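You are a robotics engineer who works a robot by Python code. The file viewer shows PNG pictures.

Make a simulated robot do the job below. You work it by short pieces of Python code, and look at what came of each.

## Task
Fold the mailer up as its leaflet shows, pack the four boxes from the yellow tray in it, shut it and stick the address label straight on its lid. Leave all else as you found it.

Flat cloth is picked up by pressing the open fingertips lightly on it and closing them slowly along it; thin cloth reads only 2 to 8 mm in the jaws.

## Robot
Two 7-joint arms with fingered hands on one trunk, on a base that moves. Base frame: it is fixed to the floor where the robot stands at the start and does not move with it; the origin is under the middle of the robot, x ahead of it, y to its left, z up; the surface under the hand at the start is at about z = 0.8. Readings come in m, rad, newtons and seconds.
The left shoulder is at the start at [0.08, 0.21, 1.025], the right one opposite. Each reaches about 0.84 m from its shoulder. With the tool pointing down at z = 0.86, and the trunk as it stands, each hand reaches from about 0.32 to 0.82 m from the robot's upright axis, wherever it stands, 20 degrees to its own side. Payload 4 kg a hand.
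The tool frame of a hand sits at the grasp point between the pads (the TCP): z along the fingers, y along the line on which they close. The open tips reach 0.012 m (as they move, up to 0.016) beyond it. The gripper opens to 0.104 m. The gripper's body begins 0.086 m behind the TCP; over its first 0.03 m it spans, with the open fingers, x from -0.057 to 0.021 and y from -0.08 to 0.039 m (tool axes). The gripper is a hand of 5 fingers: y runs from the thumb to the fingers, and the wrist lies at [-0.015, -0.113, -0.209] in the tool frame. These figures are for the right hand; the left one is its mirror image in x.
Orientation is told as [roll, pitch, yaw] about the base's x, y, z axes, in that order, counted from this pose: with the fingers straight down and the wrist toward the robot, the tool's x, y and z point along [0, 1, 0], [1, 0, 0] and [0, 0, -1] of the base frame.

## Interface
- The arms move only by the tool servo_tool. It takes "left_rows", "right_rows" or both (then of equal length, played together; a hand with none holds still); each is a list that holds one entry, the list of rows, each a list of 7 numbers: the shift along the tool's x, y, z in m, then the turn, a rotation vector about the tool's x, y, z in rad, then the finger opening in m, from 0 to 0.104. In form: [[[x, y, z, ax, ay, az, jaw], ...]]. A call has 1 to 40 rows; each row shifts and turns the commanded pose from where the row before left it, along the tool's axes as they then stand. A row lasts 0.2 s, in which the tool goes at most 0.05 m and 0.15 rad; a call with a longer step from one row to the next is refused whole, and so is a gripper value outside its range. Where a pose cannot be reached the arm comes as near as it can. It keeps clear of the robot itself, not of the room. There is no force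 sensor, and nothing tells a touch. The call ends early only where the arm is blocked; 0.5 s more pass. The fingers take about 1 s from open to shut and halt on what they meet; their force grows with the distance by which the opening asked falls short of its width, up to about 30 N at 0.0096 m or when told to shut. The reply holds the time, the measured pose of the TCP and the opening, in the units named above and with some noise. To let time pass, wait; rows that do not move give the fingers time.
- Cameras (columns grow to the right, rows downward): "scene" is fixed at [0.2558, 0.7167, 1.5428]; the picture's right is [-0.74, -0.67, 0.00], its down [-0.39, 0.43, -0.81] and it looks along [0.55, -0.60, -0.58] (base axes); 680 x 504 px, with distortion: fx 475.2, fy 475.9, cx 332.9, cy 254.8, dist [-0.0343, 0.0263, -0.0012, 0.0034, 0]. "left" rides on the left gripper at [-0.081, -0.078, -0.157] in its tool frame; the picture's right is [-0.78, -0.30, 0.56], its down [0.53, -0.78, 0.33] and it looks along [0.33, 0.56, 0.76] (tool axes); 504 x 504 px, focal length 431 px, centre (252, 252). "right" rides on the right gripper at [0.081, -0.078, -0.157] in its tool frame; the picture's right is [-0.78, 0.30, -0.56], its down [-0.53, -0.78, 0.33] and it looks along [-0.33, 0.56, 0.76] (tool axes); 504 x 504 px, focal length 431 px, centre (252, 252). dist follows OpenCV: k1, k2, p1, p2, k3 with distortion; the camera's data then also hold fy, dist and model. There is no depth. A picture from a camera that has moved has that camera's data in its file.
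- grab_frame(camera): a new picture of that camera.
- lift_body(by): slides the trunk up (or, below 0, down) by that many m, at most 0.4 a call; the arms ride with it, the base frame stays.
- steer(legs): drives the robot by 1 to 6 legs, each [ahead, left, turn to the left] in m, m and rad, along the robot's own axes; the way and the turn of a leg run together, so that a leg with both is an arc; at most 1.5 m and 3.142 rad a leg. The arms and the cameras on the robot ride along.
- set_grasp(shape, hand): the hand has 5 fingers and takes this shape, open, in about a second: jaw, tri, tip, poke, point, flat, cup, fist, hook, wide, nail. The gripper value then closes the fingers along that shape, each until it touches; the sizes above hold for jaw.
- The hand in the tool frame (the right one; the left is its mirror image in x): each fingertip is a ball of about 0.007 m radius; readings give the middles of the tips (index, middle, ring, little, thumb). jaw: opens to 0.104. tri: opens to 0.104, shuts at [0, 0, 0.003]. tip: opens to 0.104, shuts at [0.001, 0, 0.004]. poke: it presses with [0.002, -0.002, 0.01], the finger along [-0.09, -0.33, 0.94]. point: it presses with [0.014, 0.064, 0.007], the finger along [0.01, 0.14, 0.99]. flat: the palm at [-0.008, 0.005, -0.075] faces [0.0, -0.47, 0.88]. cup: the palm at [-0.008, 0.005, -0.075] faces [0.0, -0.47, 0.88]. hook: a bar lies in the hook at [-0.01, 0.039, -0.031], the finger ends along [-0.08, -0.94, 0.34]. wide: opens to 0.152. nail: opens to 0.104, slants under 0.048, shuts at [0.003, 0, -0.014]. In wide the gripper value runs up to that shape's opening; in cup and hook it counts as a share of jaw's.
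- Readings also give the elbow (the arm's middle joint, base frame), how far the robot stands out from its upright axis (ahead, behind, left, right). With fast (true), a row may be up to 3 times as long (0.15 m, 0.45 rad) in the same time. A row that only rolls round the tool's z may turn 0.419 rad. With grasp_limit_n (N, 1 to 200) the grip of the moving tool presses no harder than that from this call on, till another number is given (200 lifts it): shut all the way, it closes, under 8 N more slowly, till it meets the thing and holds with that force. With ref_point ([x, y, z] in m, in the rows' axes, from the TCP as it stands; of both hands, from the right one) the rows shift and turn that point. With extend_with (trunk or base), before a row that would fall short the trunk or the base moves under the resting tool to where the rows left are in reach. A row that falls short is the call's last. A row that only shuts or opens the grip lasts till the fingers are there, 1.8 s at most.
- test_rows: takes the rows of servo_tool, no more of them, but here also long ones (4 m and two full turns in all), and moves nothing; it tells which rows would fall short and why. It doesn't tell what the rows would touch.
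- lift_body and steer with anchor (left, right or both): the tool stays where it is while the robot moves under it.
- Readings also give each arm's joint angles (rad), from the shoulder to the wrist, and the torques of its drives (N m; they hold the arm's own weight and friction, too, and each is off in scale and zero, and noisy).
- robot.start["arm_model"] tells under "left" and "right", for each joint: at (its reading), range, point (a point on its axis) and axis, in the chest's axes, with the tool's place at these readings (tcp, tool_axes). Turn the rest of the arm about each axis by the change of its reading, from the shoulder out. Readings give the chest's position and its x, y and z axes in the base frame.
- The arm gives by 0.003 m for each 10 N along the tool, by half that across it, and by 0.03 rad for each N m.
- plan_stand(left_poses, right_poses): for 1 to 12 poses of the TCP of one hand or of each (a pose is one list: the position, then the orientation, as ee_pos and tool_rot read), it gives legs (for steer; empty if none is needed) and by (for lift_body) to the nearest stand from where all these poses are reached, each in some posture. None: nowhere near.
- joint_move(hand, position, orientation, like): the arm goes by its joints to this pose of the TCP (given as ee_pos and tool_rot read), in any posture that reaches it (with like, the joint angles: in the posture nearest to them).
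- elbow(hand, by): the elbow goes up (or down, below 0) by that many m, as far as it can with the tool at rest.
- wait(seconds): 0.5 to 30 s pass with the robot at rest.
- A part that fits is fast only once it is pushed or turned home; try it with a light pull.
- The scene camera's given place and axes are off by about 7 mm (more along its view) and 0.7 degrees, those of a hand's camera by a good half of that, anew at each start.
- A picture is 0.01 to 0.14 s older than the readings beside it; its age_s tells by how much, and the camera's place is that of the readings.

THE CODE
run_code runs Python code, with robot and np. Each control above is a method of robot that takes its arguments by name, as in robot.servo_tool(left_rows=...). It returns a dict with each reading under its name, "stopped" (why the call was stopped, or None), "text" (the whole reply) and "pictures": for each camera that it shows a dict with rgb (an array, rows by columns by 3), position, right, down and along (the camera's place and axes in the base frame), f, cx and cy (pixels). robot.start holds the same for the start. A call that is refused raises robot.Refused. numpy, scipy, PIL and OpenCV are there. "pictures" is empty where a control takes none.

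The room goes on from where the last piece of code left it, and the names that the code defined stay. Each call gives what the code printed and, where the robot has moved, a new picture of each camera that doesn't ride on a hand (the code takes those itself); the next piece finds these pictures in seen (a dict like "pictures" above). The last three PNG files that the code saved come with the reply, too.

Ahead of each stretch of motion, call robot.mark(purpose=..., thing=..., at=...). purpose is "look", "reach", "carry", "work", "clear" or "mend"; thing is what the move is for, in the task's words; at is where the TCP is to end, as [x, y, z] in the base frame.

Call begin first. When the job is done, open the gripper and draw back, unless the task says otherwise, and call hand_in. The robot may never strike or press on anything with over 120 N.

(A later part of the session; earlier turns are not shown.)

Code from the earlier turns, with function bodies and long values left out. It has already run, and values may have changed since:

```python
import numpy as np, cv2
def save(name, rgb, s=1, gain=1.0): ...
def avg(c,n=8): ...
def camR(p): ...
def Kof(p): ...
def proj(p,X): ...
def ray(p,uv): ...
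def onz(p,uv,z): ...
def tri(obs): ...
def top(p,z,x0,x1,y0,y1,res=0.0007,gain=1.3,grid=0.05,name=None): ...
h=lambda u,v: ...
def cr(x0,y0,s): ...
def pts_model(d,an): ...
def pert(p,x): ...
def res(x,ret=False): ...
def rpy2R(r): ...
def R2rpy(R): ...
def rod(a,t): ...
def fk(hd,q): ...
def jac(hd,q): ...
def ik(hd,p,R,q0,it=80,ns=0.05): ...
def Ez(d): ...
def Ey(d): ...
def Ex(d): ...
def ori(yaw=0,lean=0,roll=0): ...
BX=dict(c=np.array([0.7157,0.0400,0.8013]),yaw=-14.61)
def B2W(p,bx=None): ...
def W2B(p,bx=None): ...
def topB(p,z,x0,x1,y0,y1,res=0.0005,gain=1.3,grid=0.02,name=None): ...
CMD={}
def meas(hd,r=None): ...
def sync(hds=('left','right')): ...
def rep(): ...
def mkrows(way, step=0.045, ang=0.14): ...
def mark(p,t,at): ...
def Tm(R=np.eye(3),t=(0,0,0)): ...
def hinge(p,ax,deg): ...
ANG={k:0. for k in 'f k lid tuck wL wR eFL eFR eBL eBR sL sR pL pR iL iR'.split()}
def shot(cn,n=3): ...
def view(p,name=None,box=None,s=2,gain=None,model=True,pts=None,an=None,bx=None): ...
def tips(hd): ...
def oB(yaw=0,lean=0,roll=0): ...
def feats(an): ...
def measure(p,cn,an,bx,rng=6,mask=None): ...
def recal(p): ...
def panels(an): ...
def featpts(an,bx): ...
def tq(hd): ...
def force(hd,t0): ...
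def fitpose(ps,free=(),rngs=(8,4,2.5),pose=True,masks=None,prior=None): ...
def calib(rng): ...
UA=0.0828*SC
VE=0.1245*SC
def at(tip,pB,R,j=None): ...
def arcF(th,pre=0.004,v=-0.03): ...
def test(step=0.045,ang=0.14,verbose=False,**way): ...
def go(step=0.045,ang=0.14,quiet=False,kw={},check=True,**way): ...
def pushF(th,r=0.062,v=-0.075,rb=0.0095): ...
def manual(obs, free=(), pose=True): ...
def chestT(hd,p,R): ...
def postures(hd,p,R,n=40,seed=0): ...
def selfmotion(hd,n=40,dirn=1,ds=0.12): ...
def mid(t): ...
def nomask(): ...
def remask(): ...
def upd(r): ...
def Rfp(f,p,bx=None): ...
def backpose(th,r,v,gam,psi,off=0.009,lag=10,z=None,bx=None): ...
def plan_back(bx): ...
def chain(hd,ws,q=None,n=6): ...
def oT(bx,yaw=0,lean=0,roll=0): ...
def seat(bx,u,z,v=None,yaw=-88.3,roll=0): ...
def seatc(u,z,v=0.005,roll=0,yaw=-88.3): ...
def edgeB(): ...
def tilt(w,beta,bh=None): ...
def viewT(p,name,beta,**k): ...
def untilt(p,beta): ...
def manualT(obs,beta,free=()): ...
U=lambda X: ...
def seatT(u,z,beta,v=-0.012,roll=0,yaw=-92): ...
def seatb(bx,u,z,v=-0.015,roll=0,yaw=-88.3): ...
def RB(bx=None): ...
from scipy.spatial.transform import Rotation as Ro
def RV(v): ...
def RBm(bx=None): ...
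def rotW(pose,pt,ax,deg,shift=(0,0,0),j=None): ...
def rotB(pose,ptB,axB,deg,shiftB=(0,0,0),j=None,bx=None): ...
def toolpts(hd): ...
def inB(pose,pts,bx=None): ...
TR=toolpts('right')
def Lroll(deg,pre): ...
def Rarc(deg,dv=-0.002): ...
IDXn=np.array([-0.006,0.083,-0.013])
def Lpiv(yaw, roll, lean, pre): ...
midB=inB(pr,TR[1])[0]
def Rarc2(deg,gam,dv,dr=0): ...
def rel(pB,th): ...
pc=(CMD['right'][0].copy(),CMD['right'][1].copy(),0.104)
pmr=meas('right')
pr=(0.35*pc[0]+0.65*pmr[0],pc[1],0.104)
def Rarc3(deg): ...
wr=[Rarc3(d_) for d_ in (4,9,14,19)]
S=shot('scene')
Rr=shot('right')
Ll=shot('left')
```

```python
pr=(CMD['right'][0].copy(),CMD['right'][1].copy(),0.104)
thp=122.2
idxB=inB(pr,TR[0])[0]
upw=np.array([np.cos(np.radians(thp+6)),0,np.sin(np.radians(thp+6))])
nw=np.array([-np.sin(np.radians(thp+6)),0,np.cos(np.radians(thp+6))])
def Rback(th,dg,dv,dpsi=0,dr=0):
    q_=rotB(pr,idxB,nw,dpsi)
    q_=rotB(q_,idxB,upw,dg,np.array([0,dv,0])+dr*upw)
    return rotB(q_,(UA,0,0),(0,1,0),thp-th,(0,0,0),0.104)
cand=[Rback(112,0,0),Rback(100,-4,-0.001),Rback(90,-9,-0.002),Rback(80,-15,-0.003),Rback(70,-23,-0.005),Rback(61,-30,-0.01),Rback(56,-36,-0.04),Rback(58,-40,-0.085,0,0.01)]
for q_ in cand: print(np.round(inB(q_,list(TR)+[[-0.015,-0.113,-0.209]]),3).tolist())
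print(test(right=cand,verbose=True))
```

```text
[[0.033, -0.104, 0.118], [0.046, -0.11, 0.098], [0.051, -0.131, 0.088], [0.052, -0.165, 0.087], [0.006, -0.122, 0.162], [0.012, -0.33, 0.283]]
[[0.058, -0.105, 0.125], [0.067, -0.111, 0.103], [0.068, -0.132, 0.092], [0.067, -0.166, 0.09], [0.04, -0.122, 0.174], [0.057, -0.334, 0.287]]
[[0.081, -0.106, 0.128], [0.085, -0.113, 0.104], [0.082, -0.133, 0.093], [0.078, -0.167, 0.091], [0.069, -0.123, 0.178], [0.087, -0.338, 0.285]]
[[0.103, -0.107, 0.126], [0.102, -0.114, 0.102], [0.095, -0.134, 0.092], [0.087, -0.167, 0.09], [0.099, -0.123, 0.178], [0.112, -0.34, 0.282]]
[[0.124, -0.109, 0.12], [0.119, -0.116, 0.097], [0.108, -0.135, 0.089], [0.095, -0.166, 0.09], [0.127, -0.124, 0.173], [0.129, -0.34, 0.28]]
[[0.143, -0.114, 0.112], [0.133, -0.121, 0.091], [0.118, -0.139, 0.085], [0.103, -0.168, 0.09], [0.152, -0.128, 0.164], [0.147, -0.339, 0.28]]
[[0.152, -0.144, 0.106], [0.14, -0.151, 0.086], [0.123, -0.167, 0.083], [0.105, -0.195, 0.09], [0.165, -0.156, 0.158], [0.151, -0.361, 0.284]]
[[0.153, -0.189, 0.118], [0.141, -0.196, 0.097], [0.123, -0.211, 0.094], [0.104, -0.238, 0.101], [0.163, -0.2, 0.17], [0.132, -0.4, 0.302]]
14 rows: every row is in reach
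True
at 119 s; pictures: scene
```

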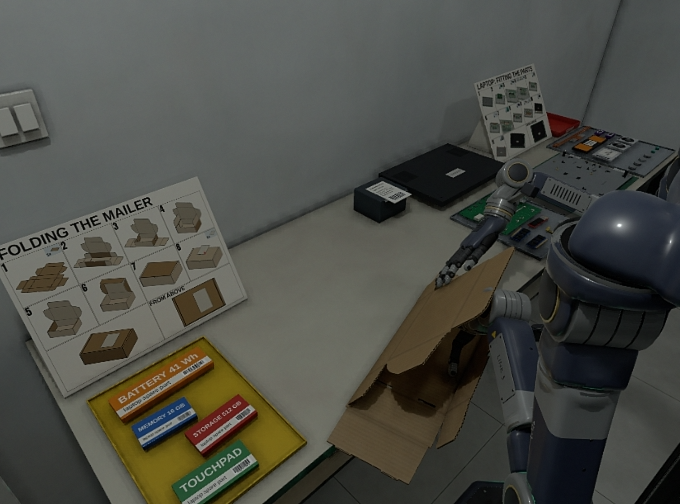

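```python
mark('clear','mailer back wall',cand[-1][0])
go(right=cand)
print(tq('left'),tq('right'))
S=shot('scene');Rr=shot('right');Ll=shot('left')
ANG['k']=60;ANG['lid']=2
fitpose([S,Rr],free=('k','lid','tuck','wR'),rngs=(12,8,4,2.5))
view(S,'s.png',box=(280,130,600,504),s=3,gain=1.2)
view(Rr,'r.png')
```

```text
left B [-0.0228 -0.0374 -0.0018] err mm [ 0.7 -1.5  5.7] rot [-1.5 -1.2  0.4] gap 0.152 q [-0.9  -0.22  0.13  2.04 -0.23 -1.17 -0.17]
right B [ 0.0861 -0.1931  0.1918] err mm [2.9 1.9 1.4] rot [-0.1  0.4 -0.2] gap 0.0959 q [ 0.49  1.18 -1.11  0.85  1.9  -1.78  0.77]
t 122.8 stopped None base [0.1974, 0.0248, -0.103] chest [0.2033, 0.0266, 1.2022]
[ 0.42 -0.35 -0.97  2.98  0.19 -0.31 -0.28] [ 0.83 16.66  3.76  3.29  0.85  0.04 -0.08]
fit [487, 256] {'c': array([0.5628, 0.0655, 0.8022]), 'yaw': np.float64(11.124847617171907)} {'k': 45.8, 'lid': 1.1, 'tuck': -0.6, 'wR': 35.1} rms 0.67
at 123 s; pictures: scene, s.png, r.png
```

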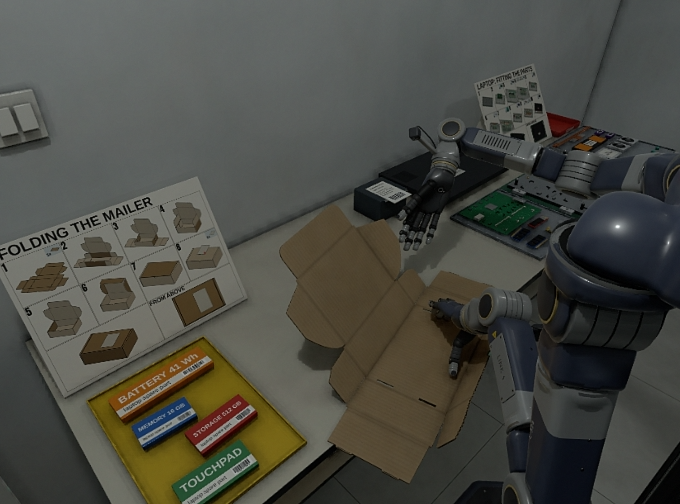

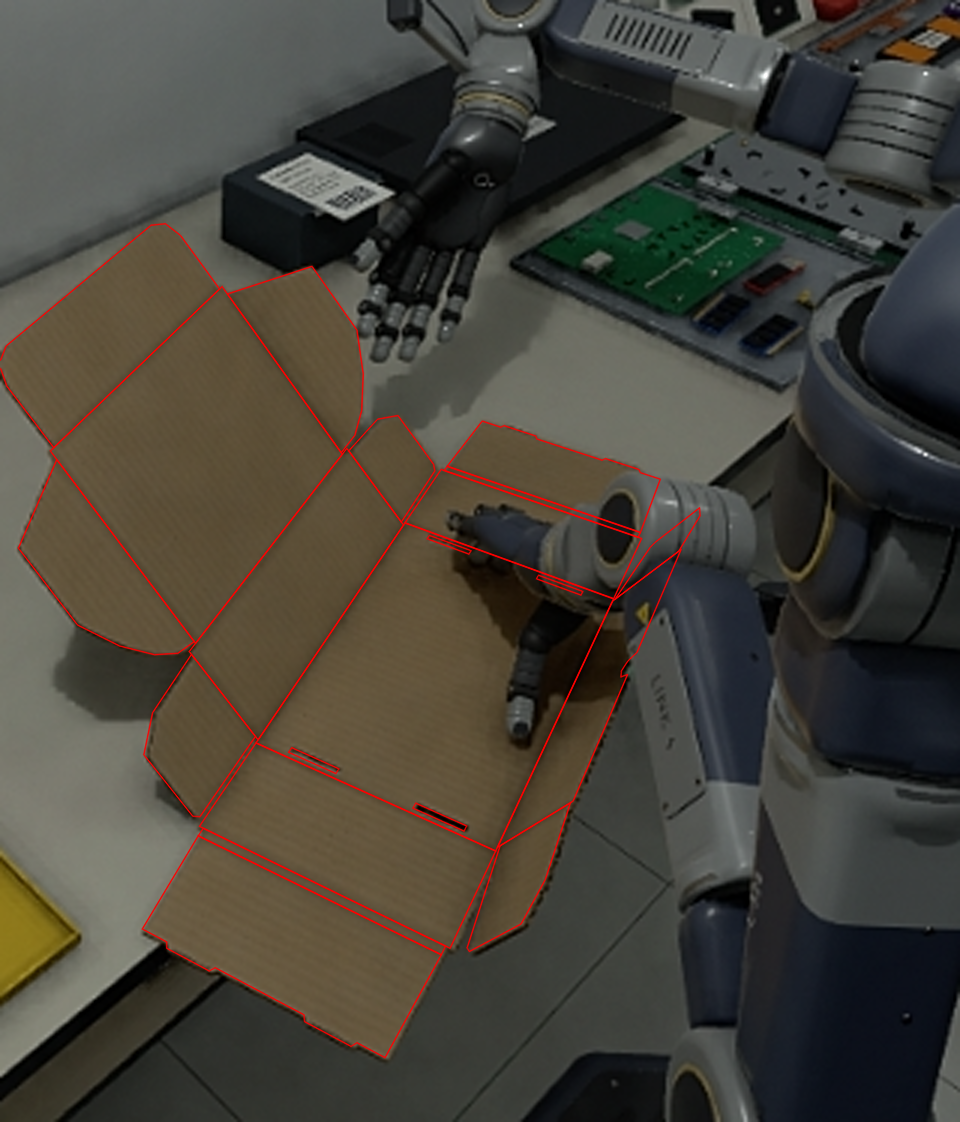

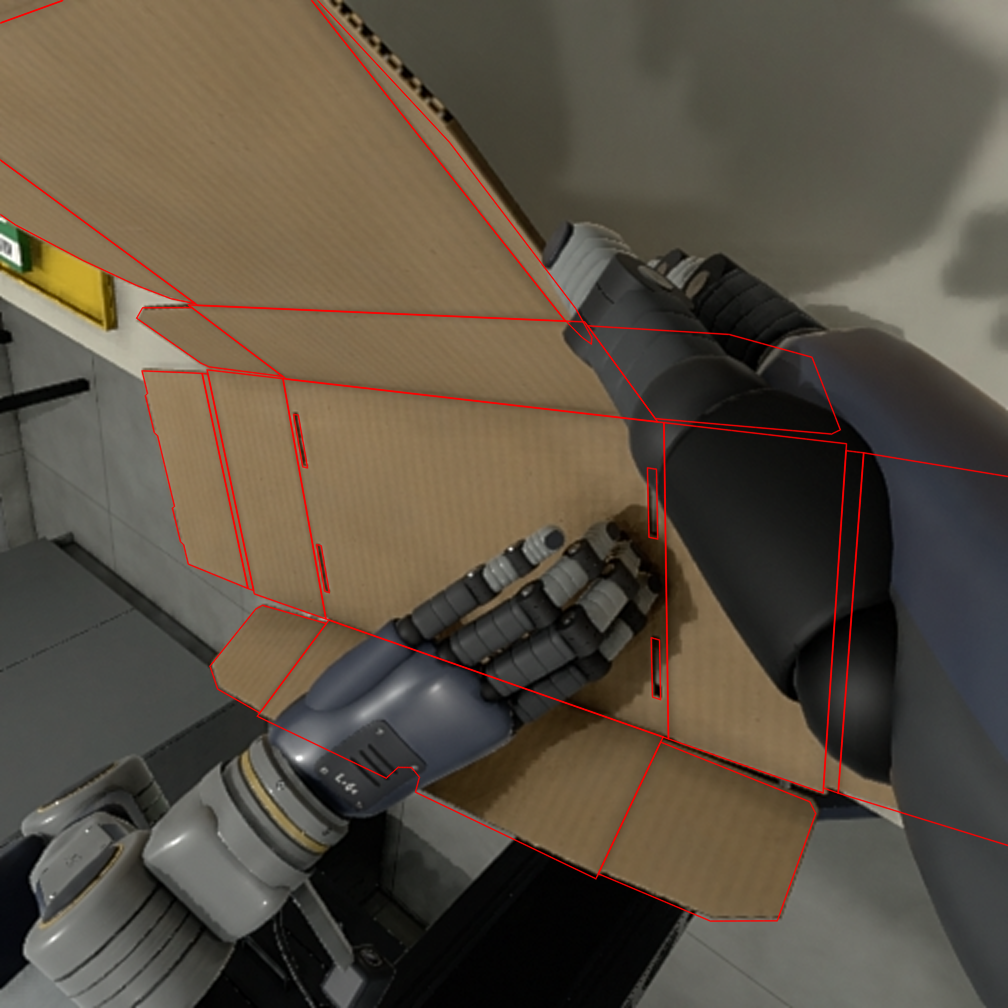

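```python
def unit(v):
    v=np.array(v,float);return v/np.linalg.norm(v)
def Rzy(z,y,bx=None):
    z=unit(z);y=np.array(y,float);y=unit(y-z*(y@z));x=np.cross(y,z)
    return RBm(bx)@np.column_stack([x,y,z])
def az(a,el=0):
    a=np.radians(a);el=np.radians(el)
    return np.array([np.cos(a)*np.cos(el),np.sin(a)*np.cos(el),np.sin(el)])
def put(tip,pB,R,j=None,bx=None):
    return (B2W(np.array(pB,float),bx)-R@np.array(tip,float),R,j)
IDXr=np.array([0.006,0.083,-0.013])
def Rseat(z,u=0.012,v=0.008,psi=80): return put(IDXr,(u,v,z),Rzy((0,0,-1),az(psi)),0.152)
PT=np.array([-0.014,0.063,0.0])
Rre=Rzy((0.03,-0.22,-0.97),az(-62))
pl=(CMD['left'][0].copy(),CMD['left'][1].copy(),0.152)
wl=[(pl[0]+[0,0,0.02],pl[1],0.152),put(IDXn,(0.02,-0.06,0.10),Rzy((0.15,-0.05,-0.97),az(-60)),0.152),put(IDXn,(0.05,0.08,0.15),Rre,0.152),put(PT,(0.11,0.205,0.15),Rre,0.152)]
pr=(CMD['right'][0].copy(),CMD['right'][1].copy(),0.152)
def mix(A,B,t):
    dR=Ro.from_matrix(B[1]@A[1].T).as_rotvec()
    return (A[0]*(1-t)+B[0]*t,RV(dR*t)@A[1],B[2])
hov=Rseat(0.13,v=-0.03)
wr=[mix(pr,hov,0.08),mix(pr,hov,0.35),mix(pr,hov,0.8),Rseat(0.06)]
for q_ in wr: print(np.round(inB(q_,[IDXr,[0,-0.083,-0.013],[-0.015,-0.113,-0.209]]),3).tolist())
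for q_ in wl: print(np.round(inB(q_,[IDXn,[0,-0.083,-0.013],[0.015,-0.113,-0.209]]),3).tolist())
wr=[(p_,R_,0.104) for p_,R_,_ in wr]
print(test(left=wl,right=wr,verbose=True))
```

```text
[[0.136, -0.171, 0.127], [0.038, -0.219, 0.251], [0.134, -0.385, 0.305]]
[[0.123, -0.125, 0.135], [0.006, -0.214, 0.213], [0.124, -0.333, 0.32]]
[[0.055, -0.053, 0.139], [-0.013, -0.204, 0.15], [0.048, -0.251, 0.334]]
[[0.012, 0.008, 0.06], [-0.011, -0.157, 0.06], [-0.001, -0.189, 0.256]]
[[0.002, -0.115, 0.017], [-0.061, 0.038, 0.03], [-0.117, 0.031, 0.221]]
[[0.02, -0.06, 0.1], [-0.055, 0.087, 0.081], [-0.087, 0.13, 0.272]]
[[0.05, 0.08, 0.15], [-0.023, 0.225, 0.115], [-0.03, 0.301, 0.298]]
[[0.126, 0.195, 0.166], [0.053, 0.339, 0.131], [0.046, 0.415, 0.315]]
19 rows: every row is in reach
True
at 123 s; pictures: scene
```

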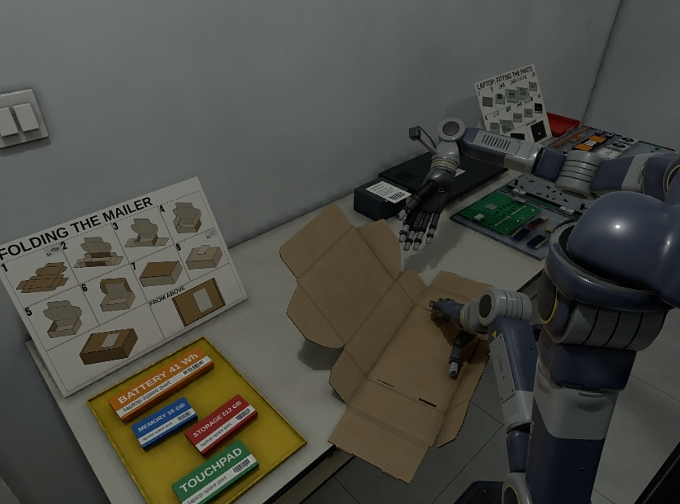

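```python
def shB(q_,dB): return (q_[0]+RBm()@np.array(dB,float),q_[1],q_[2])
wr=[shB(mix(pr,hov,0.06),(-0.02,-0.005,0.005)),shB(mix(pr,hov,0.35),(-0.045,-0.01,0.01)),shB(mix(pr,hov,0.8),(-0.015,0,0)),Rseat(0.05)]
wr=[(p_,R_,0.104) for p_,R_,_ in wr]
mark('reach','mailer: right hand to hold the base, left hand to the rear left ear',wl[-1][0])
go(left=wl,right=wr)
print(tq('left'),tq('right'))
upd(robot.set_grasp(shape='wide',hand='right'));CMD['right'][2]=0.152
upd(robot.set_grasp(shape='point',hand='left'));CMD['left'][2]=0.104
rep();print(tq('left'),tq('right'))
print(np.round(toolpts('left'),4));print(np.round(toolpts('right'),4))
S=shot('scene');Rr=shot('right');Ll=shot('left')
fitpose([S,Rr,Ll],free=('k','lid','f','eBL','eFL'),rngs=(8,4,2.5))
view(S,'s.png',box=(240,130,600,504),s=3,gain=1.2)
view(Rr,'r.png');view(Ll,'l.png')
```

```text
left B [0.0928 0.2673 0.1353] err mm [ 0.3  1.8 -0.4] rot [-0.3 -0.1  0.2] gap 0.152 q [-1.36 -0.77  1.97  1.76  1.57 -1.59 -0.93]
right B [ 0.0004 -0.0765  0.0403] err mm [-3.1 -1.7  3.3] rot [ 0.2  0.7 -0.1] gap 0.0959 q [ 0.62  0.78 -1.42  1.66  1.25 -1.28 -0.81]
t 128.1 stopped None base [0.1974, 0.0248, -0.103] chest [0.2022, 0.0266, 1.204]
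[ 1.05 -8.47  2.55  4.    0.96  0.62 -0.06] [-0.14  8.75  4.    4.1   0.65  0.55  0.07]
left B [0.0928 0.2675 0.1353] err mm [ 0.3  2.  -0.4] rot [-0.3 -0.1  0.2] gap 0.0 q [-1.36 -0.77  1.97  1.76  1.57 -1.59 -0.93]
right B [ 0.0004 -0.0763  0.0403] err mm [-3.  -1.5  3.3] rot [ 0.2  0.7 -0.1] gap 0.1519 q [ 0.62  0.78 -1.42  1.66  1.25 -1.28 -0.81]
t 130.8 stopped None base [0.1974, 0.0248, -0.103] chest [0.2022, 0.0267, 1.204]
[ 0.91 -8.55  2.51  3.84  0.99  0.59 -0.11] [0.26 9.24 4.19 4.28 0.6  0.52 0.04]
[[-0.0142  0.0667 -0.0024]
 [ 0.0088 -0.0079 -0.0522]
 [ 0.0244 -0.0107 -0.0567]
 [ 0.0369 -0.0093 -0.0614]
 [-0.0188  0.0336 -0.0272]]
[[ 0.0055  0.0828 -0.0158]
 [-0.0107  0.0832 -0.014 ]
 [-0.0282  0.0828 -0.0177]
 [-0.0455  0.0782 -0.0382]
 [ 0.     -0.0839 -0.0152]]
fit [425, 137, 248] {'c': array([0.5642, 0.0648, 0.8022]), 'yaw': np.float64(11.293005161391552)} {'k': 48.3, 'lid': -2.0, 'f': 60.7, 'eBL': 0.6, 'eFL': -7.0} rms 0.78
at 131 s; pictures: scene, s.png, r.png, l.png
```

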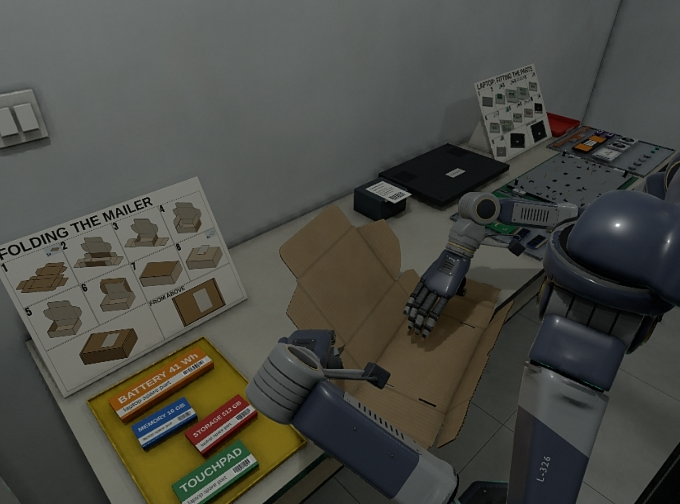

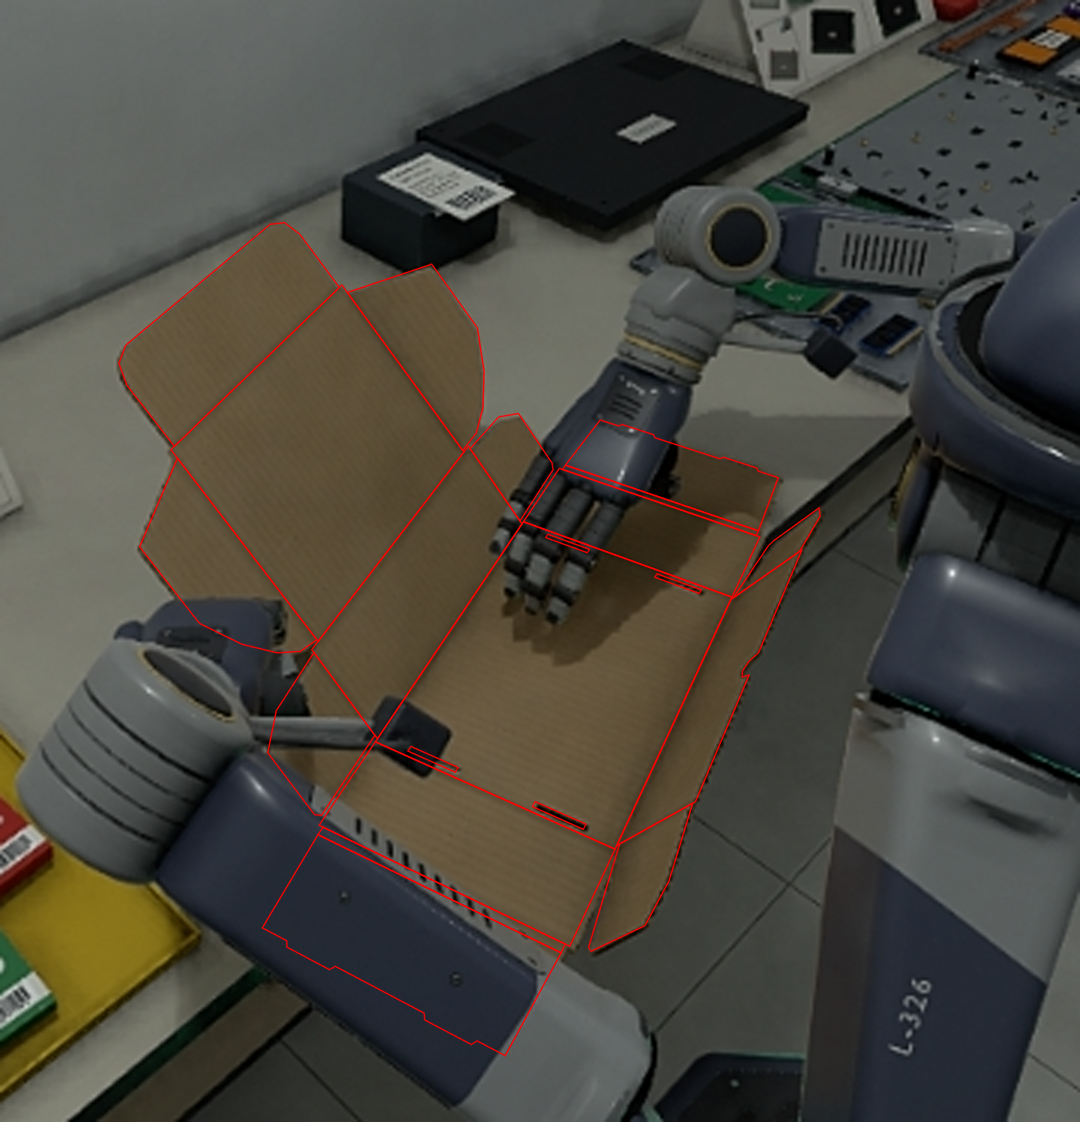

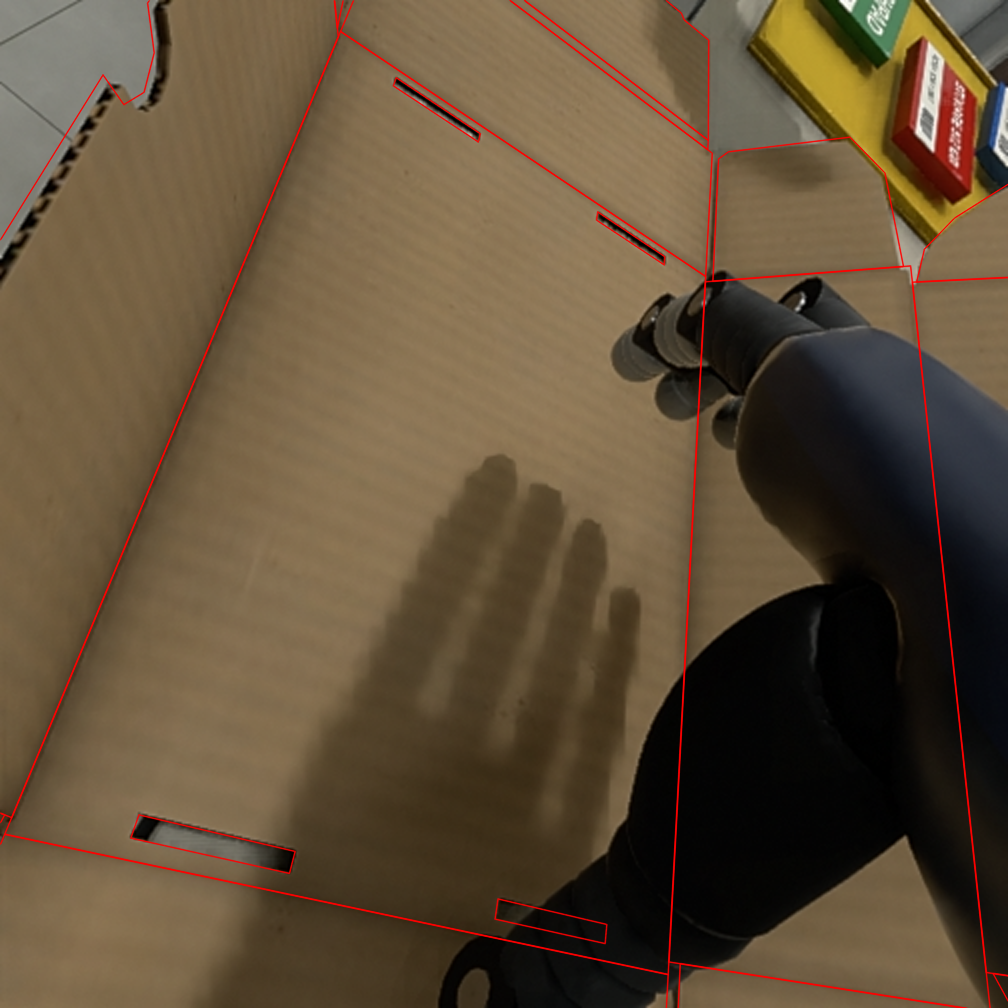

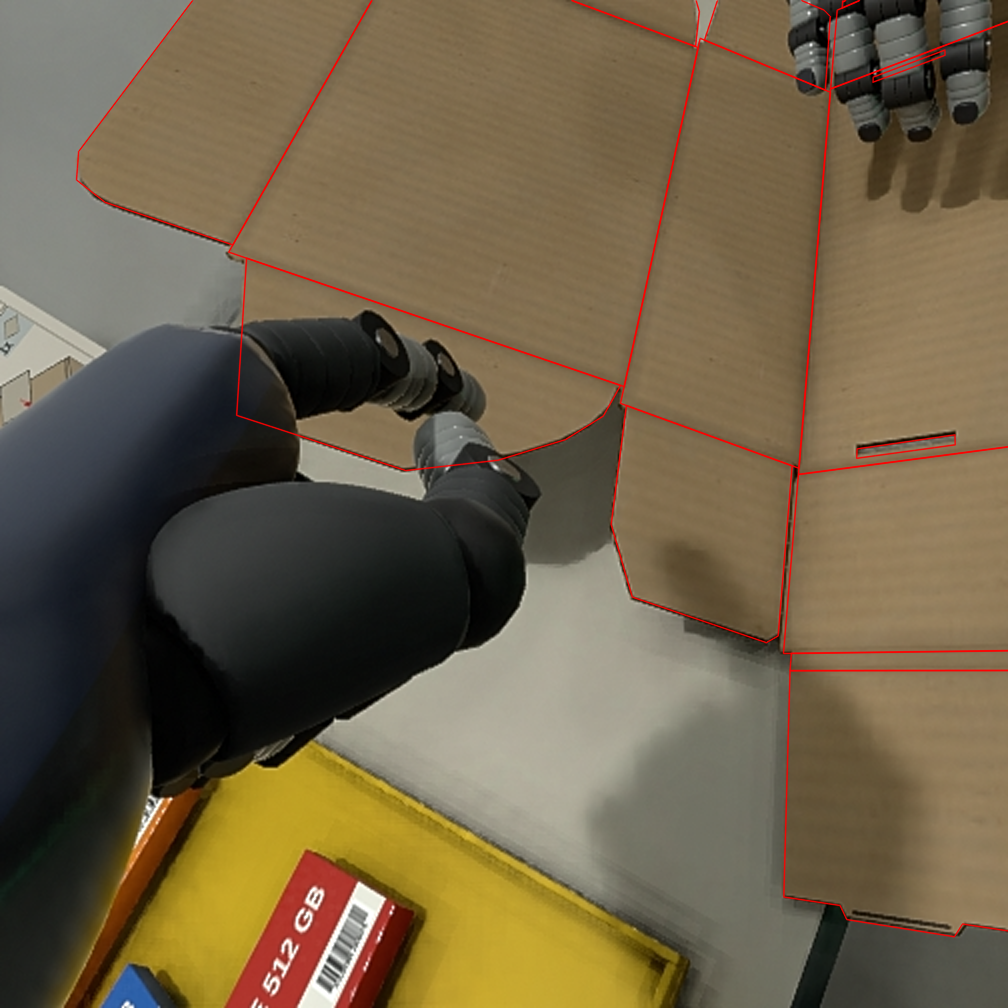

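```python
PT=np.array([-0.0142,0.0660,-0.002]);PTb=np.array([-0.011,0.058,-0.05]);PTth=np.array([-0.0188,0.0336,-0.0272])
EAR=np.array([[0,0.003],[0.0735,0.003],[0.0775,0.007],[0.0775,0.057],[0.053,0.070],[0,0.073]])
def earframe(which,side,th,e):
    sg=1 if which=='k' else -1
    t_=np.radians(th);e_=np.radians(e)
    w_=np.array([sg*np.cos(t_),0,np.sin(t_)]);n_=np.array([-sg*np.sin(t_),0,np.cos(t_)]);v_=np.array([0,side,0.])
    return np.array([sg*UA,side*VE,0.]),np.cos(e_)*v_+np.sin(e_)*n_,w_,np.sin(e_)*v_-np.cos(e_)*n_
def polydist(pts,O,s_,h_,m_,poly):
    d_=np.atleast_2d(pts)-O;a_=np.c_[d_@s_,d_@h_];z_=d_@m_
    out=[]
    for q_,zz in zip(a_,z_):
        dd=cv2.pointPolygonTest((poly*1000).astype(np.float32),(float(q_[0]*1000),float(q_[1]*1000)),True)/1000
        out.append(abs(zz) if dd>=0 else np.hypot(dd,zz))
    return np.array(out)
import cv2
def earpose(which,side,th,e,R,tip,back,s=0.060,hh=0.045,rad=0.009,j=0.104,extra=0):
    O,s_,h_,m_=earframe(which,side,th,e)
    Rb=RBm().T@R;seg=np.array([Rb@(back-tip)*t_ for t_ in np.linspace(0,1,8)])
    off=0.05
    while off>0 and polydist(O+s*s_+hh*h_+(off-0.0005)*m_+seg,O,s_,h_,m_,EAR).min()>rad: off-=0.0005
    return put(tip,O+s*s_+hh*h_+(off+extra)*m_,R,j),off
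Rre=Rzy((0.0,-0.30,-0.95),az(-65))
wl=[]
for e_,th_,hh in [(0,47,0.045),(20,53,0.045),(40,55,0.045),(60,53,0.042),(80,50,0.04),(100,45,0.04),(120,41,0.04),(138,37,0.04)]:
    q_,off=earpose('k',1,th_,e_,Rre,PT,PTb,s=0.06,hh=hh)
    wl.append(q_)
    print(e_,round(off,4),np.round(inB(q_,[PT,PTb,PTth,[0.037,0.03,-0.045],[0.015,-0.113,-0.209]]),3).tolist())
print(np.round(panels(ANG)['wL'],3).tolist())
```

```text
0 0.026 [[0.131, 0.183, 0.015], [0.131, 0.206, 0.058], [0.113, 0.216, 0.031], [0.162, 0.248, 0.04], [0.079, 0.411, 0.16]]
20 0.0165 [[0.105, 0.185, 0.039], [0.104, 0.208, 0.082], [0.086, 0.218, 0.055], [0.135, 0.25, 0.063], [0.052, 0.413, 0.184]]
40 0.011 [[0.083, 0.176, 0.054], [0.082, 0.199, 0.097], [0.064, 0.209, 0.07], [0.113, 0.241, 0.079], [0.03, 0.404, 0.199]]
60 0.0095 [[0.069, 0.161, 0.062], [0.069, 0.184, 0.105], [0.051, 0.195, 0.078], [0.099, 0.226, 0.086], [0.017, 0.389, 0.207]]
80 0.0095 [[0.063, 0.143, 0.068], [0.063, 0.165, 0.111], [0.045, 0.176, 0.083], [0.094, 0.208, 0.092], [0.011, 0.371, 0.213]]
100 0.0095 [[0.067, 0.122, 0.071], [0.066, 0.144, 0.114], [0.049, 0.155, 0.087], [0.097, 0.187, 0.096], [0.015, 0.35, 0.216]]
120 0.0095 [[0.075, 0.101, 0.069], [0.074, 0.124, 0.112], [0.056, 0.135, 0.085], [0.105, 0.166, 0.094], [0.022, 0.329, 0.214]]
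138 0.0095 [[0.085, 0.085, 0.062], [0.085, 0.107, 0.105], [0.067, 0.118, 0.078], [0.115, 0.15, 0.086], [0.033, 0.313, 0.207]]
[[0.133, 0.114, 0.058], [0.136, 0.131, 0.06], [0.144, 0.147, 0.069], [0.159, 0.165, 0.085], [0.179, 0.181, 0.106], [0.221, 0.181, 0.15], [0.237, 0.114, 0.166]]
at 131 s; pictures: none, as the robot has not moved
```

```python
pre=[put(PT,(0.138,0.218,0.07),Rre,0.104),put(PT,(0.142,0.205,0.025),Rre,0.104),put(PT,(0.136,0.188,0.018),Rre,0.104)]
w_l=pre+wl[1:]
w_r=[Rseat(0.015),Rseat(0.0),Rseat(-0.004)]+[Rseat(-0.004)]*(len(wl)-1)
mark('work','mailer rear left ear: fold in',wl[-1][0])
go(left=w_l,right=w_r)
print(tq('left'),tq('right'))
S=shot('scene');Rr=shot('right');Ll=shot('left')
ANG['eBL']=130;ANG['k']=42
fitpose([S,Rr,Ll],free=('k','lid','eBL'),rngs=(14,8,4,2.5))
print(np.round([W2B(p_) for p_ in tips('right')],4))
view(S,'s.png',box=(240,130,600,504),s=3,gain=1.2)
view(Rr,'r.png');view(Ll,'l.png')
```

```text
left B [0.0673 0.1476 0.0379] err mm [-1.8  1.1 -2.2] rot [-0.2 -0.3 -0.2] gap 0.096 q [-1.14 -0.31  1.6   1.81  1.21 -1.52 -1.06]
right B [ 0.004  -0.075  -0.0081] err mm [ 0.5 -0.2  8.9] rot [ 1.1  0.3 -0.2] gap 0.1519 q [ 0.64  0.71 -1.48  1.54  1.23 -1.18 -0.94]
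t 134.6 stopped None base [0.1973, 0.0248, -0.103] chest [0.202, 0.0275, 1.2042]
[ 1.13 -3.36  0.47  5.62  1.01  0.49 -0.09] [ 0.53  6.52 -0.01 -0.13 -0.75 -0.51  0.02]
fit [403, 86, 156] {'c': array([0.5634, 0.0644, 0.8022]), 'yaw': np.float64(11.126526342562737)} {'k': 38.0, 'lid': 0.9, 'eBL': 129.1} rms 0.83
[[ 0.0141  0.0075  0.0093]
 [ 0.0309  0.006   0.0075]
 [ 0.0473  0.0016  0.0111]
 [ 0.0635 -0.0063  0.0314]
 [-0.0094 -0.1587  0.007 ]]
at 135 s; pictures: scene, s.png, r.png, l.png
```

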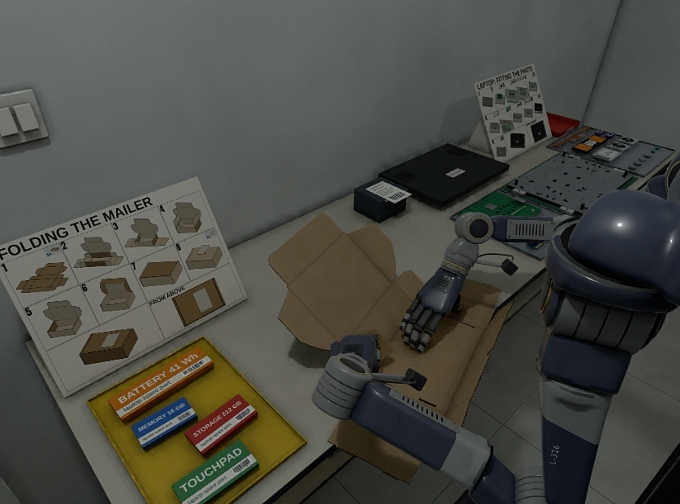

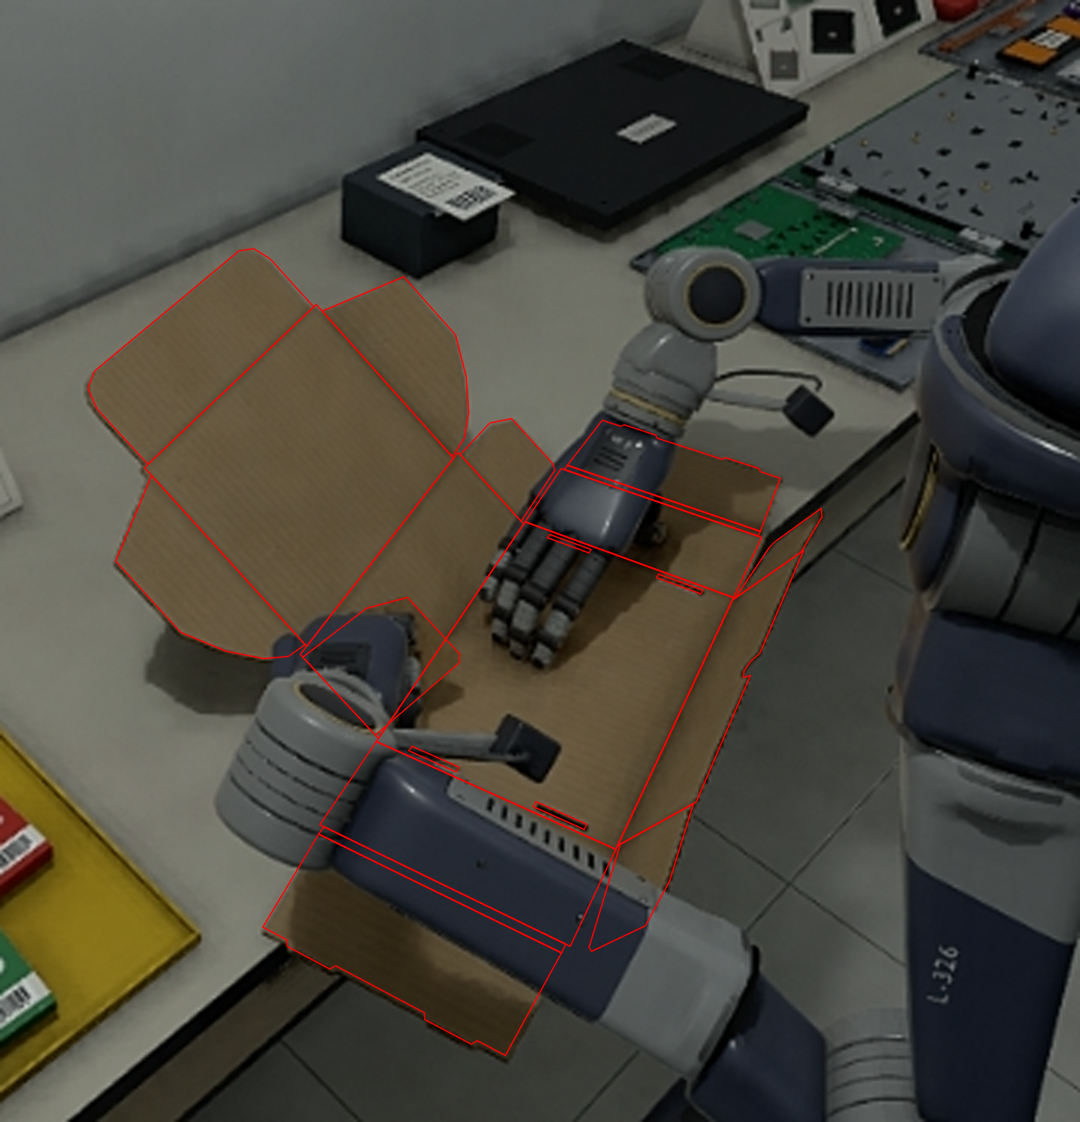

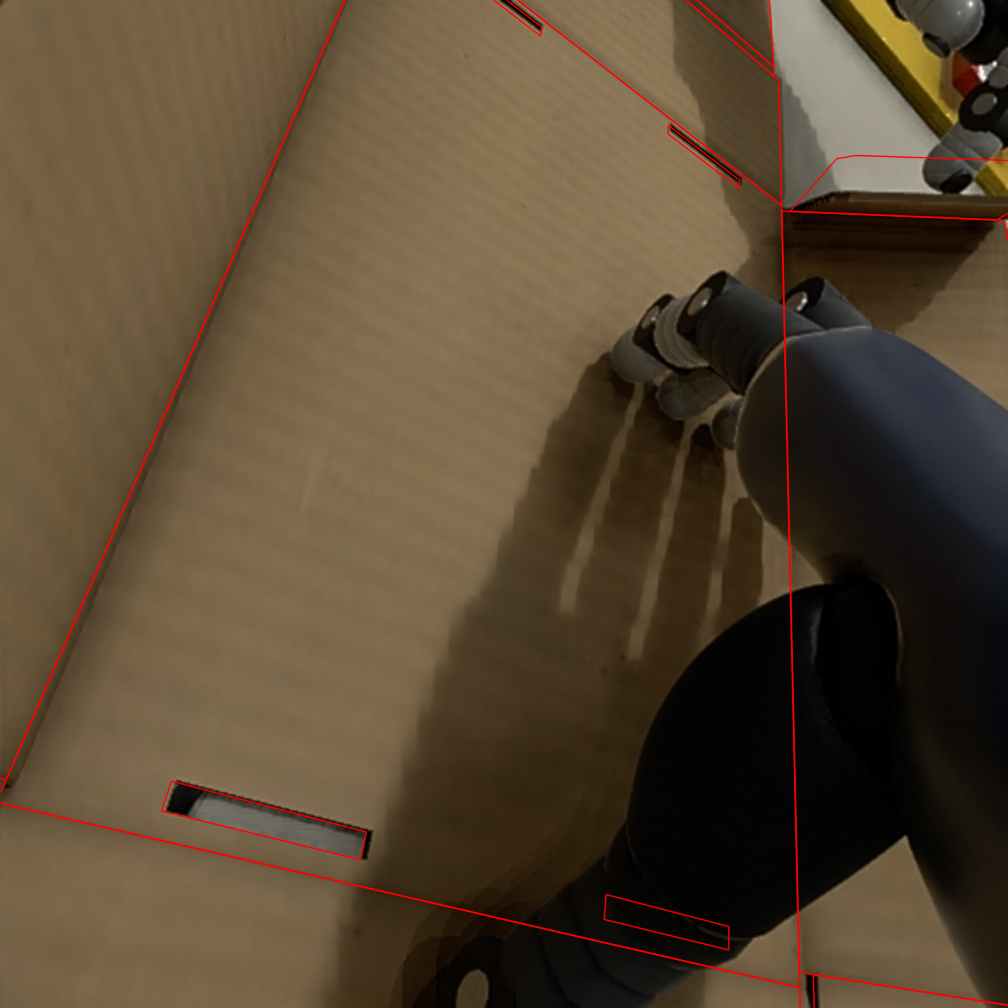

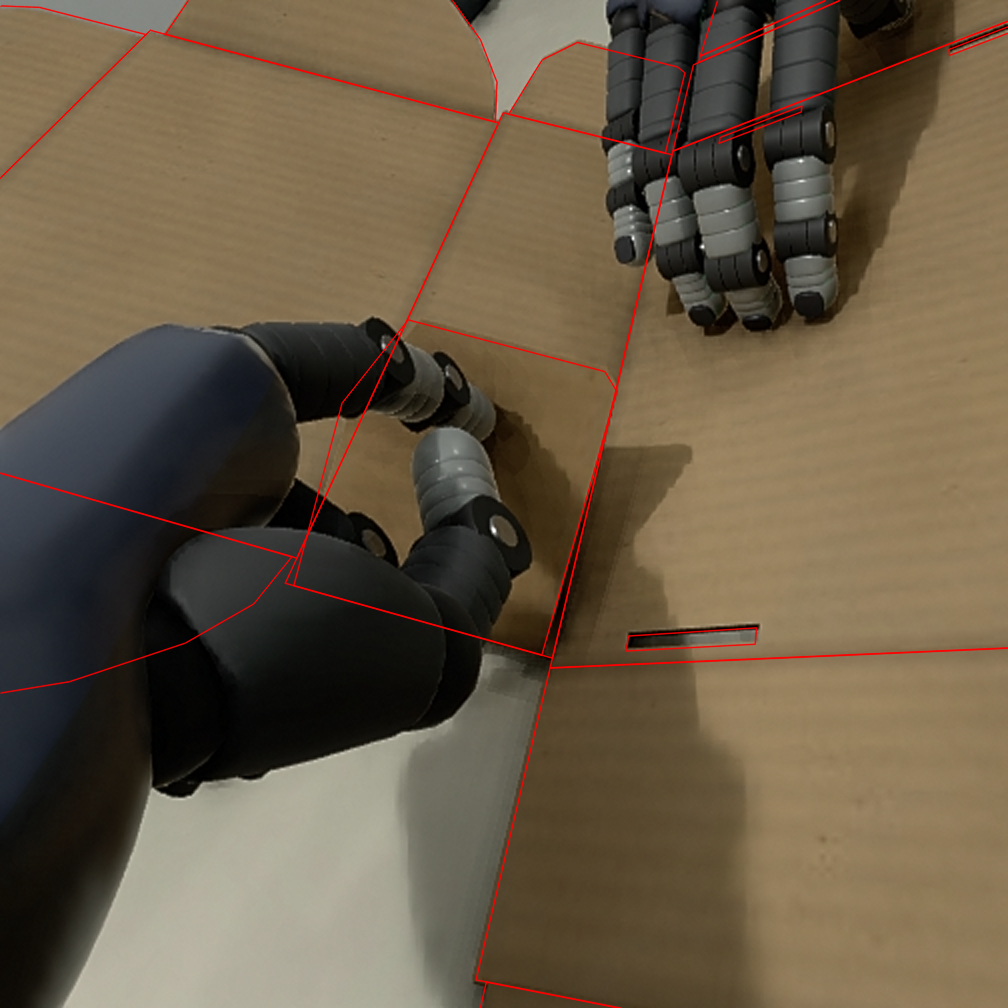

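```python
rel_=[earpose('k',1,th_,e_,Rre,PT,PTb,s=0.06,hh=0.04)[0] for e_,th_ in [(115,42),(90,46),(68,47)]]
Rfe=Rzy((0.25,-0.42,-0.87),az(-68))
wf=[]
for e_,th_,hh in [(-7,61,0.045),(15,67,0.045),(38,69,0.045),(60,68,0.042),(80,65,0.04),(100,60,0.04),(120,56,0.04),(138,52,0.04)]:
    q_,off=earpose('f',1,th_,e_,Rfe,PT,PTb,s=0.06,hh=hh)
    wf.append(q_)
    print(e_,round(off,4),np.round(inB(q_,[PT,PTb,PTth,[0.037,0.03,-0.045],[0.015,-0.113,-0.209],[-0.081,-0.078,-0.157]]),3).tolist())
print(np.round([inB(q_,PT)[0] for q_ in rel_],3))
via=[put(PT,(0.05,0.18,0.075),Rre,0.104),put(PT,(-0.05,0.215,0.095),Rzy((0.15,-0.37,-0.92),az(-67)),0.104),put(PT,(-0.125,0.215,0.075),Rfe,0.104),put(PT,(-0.138,0.195,0.04),Rfe,0.104)]
print(test(left=rel_+via+wf,verbose=True))
```

```text
-7 0.0145 [[-0.123, 0.181, 0.029], [-0.134, 0.209, 0.067], [-0.142, 0.216, 0.035], [-0.096, 0.248, 0.053], [-0.199, 0.427, 0.125], [-0.265, 0.34, 0.089]]
15 0.0095 [[-0.093, 0.183, 0.044], [-0.105, 0.211, 0.082], [-0.113, 0.219, 0.05], [-0.067, 0.25, 0.068], [-0.17, 0.429, 0.141], [-0.236, 0.343, 0.104]]
38 0.0095 [[-0.07, 0.176, 0.053], [-0.082, 0.204, 0.091], [-0.09, 0.212, 0.059], [-0.044, 0.243, 0.077], [-0.147, 0.422, 0.149], [-0.213, 0.335, 0.113]]
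60 0.0095 [[-0.054, 0.161, 0.057], [-0.065, 0.189, 0.095], [-0.074, 0.197, 0.063], [-0.028, 0.228, 0.081], [-0.13, 0.407, 0.153], [-0.196, 0.32, 0.117]]
80 0.0095 [[-0.047, 0.143, 0.061], [-0.058, 0.171, 0.099], [-0.067, 0.178, 0.066], [-0.02, 0.21, 0.085], [-0.123, 0.389, 0.157], [-0.189, 0.302, 0.121]]
100 0.0095 [[-0.049, 0.122, 0.065], [-0.061, 0.15, 0.103], [-0.069, 0.157, 0.071], [-0.023, 0.189, 0.09], [-0.126, 0.368, 0.162], [-0.191, 0.281, 0.125]]
120 0.0095 [[-0.057, 0.101, 0.065], [-0.068, 0.129, 0.103], [-0.077, 0.137, 0.071], [-0.031, 0.168, 0.089], [-0.134, 0.347, 0.161], [-0.199, 0.26, 0.125]]
138 0.0095 [[-0.069, 0.085, 0.061], [-0.081, 0.113, 0.099], [-0.089, 0.12, 0.067], [-0.043, 0.152, 0.085], [-0.146, 0.331, 0.157], [-0.211, 0.244, 0.121]]
[[0.072 0.106 0.07 ]
 [0.066 0.132 0.07 ]
 [0.071 0.154 0.065]]
18 rows: every row is in reach
True
at 135 s; pictures: scene
```

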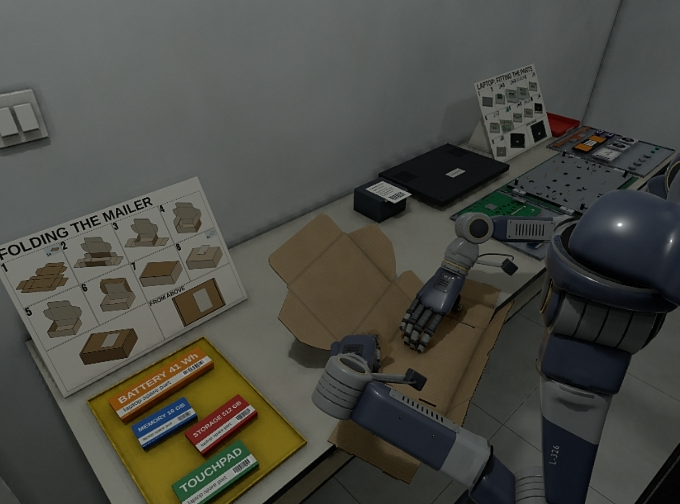

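```python
mark('work','mailer front left ear: fold in',wf[-1][0])
go(left=rel_+via+wf)
print(tq('left'),tq('right'))
S=shot('scene');Rr=shot('right');Ll=shot('left')
ANG['eBL']=70;ANG['k']=46;ANG['eFL']=136;ANG['f']=54
fitpose([S,Rr,Ll],free=('k','lid','eBL','f','eFL'),rngs=(14,8,4,2.5))
view(S,'s.png',box=(240,130,600,504),s=3,gain=1.2)
view(Rr,'r.png');view(Ll,'l.png')
```

```text
left B [-0.0758  0.1427  0.0283] err mm [-1.2 -0.9  0.1] rot [-0.1 -0.4  0.1] gap 0.0 q [ 0.03 -0.75  0.6   2.02  1.59 -1.36 -1.78]
right B [ 0.0056 -0.0737 -0.0062] err mm [ 1.   0.7 10.8] rot [ 1.3  0.3 -0.4] gap 0.1519 q [ 0.64  0.71 -1.48  1.54  1.23 -1.18 -0.94]
t 138.9 stopped None base [0.1974, 0.0248, -0.103] chest [0.201, 0.0265, 1.2029]
[ 0.24 -3.85  0.13  5.53  1.3  -0.28 -0.09] [ 0.83  6.58 -0.26  0.33 -1.11 -0.71 -0.05]
fit [452, 88, 109] {'c': array([0.5631, 0.0641, 0.8022]), 'yaw': np.float64(11.42587540853637)} {'k': 38.8, 'lid': -0.7, 'eBL': 70.6, 'f': 63.8, 'eFL': 142.7} rms 0.78
at 139 s; pictures: scene, s.png, r.png, l.png
```

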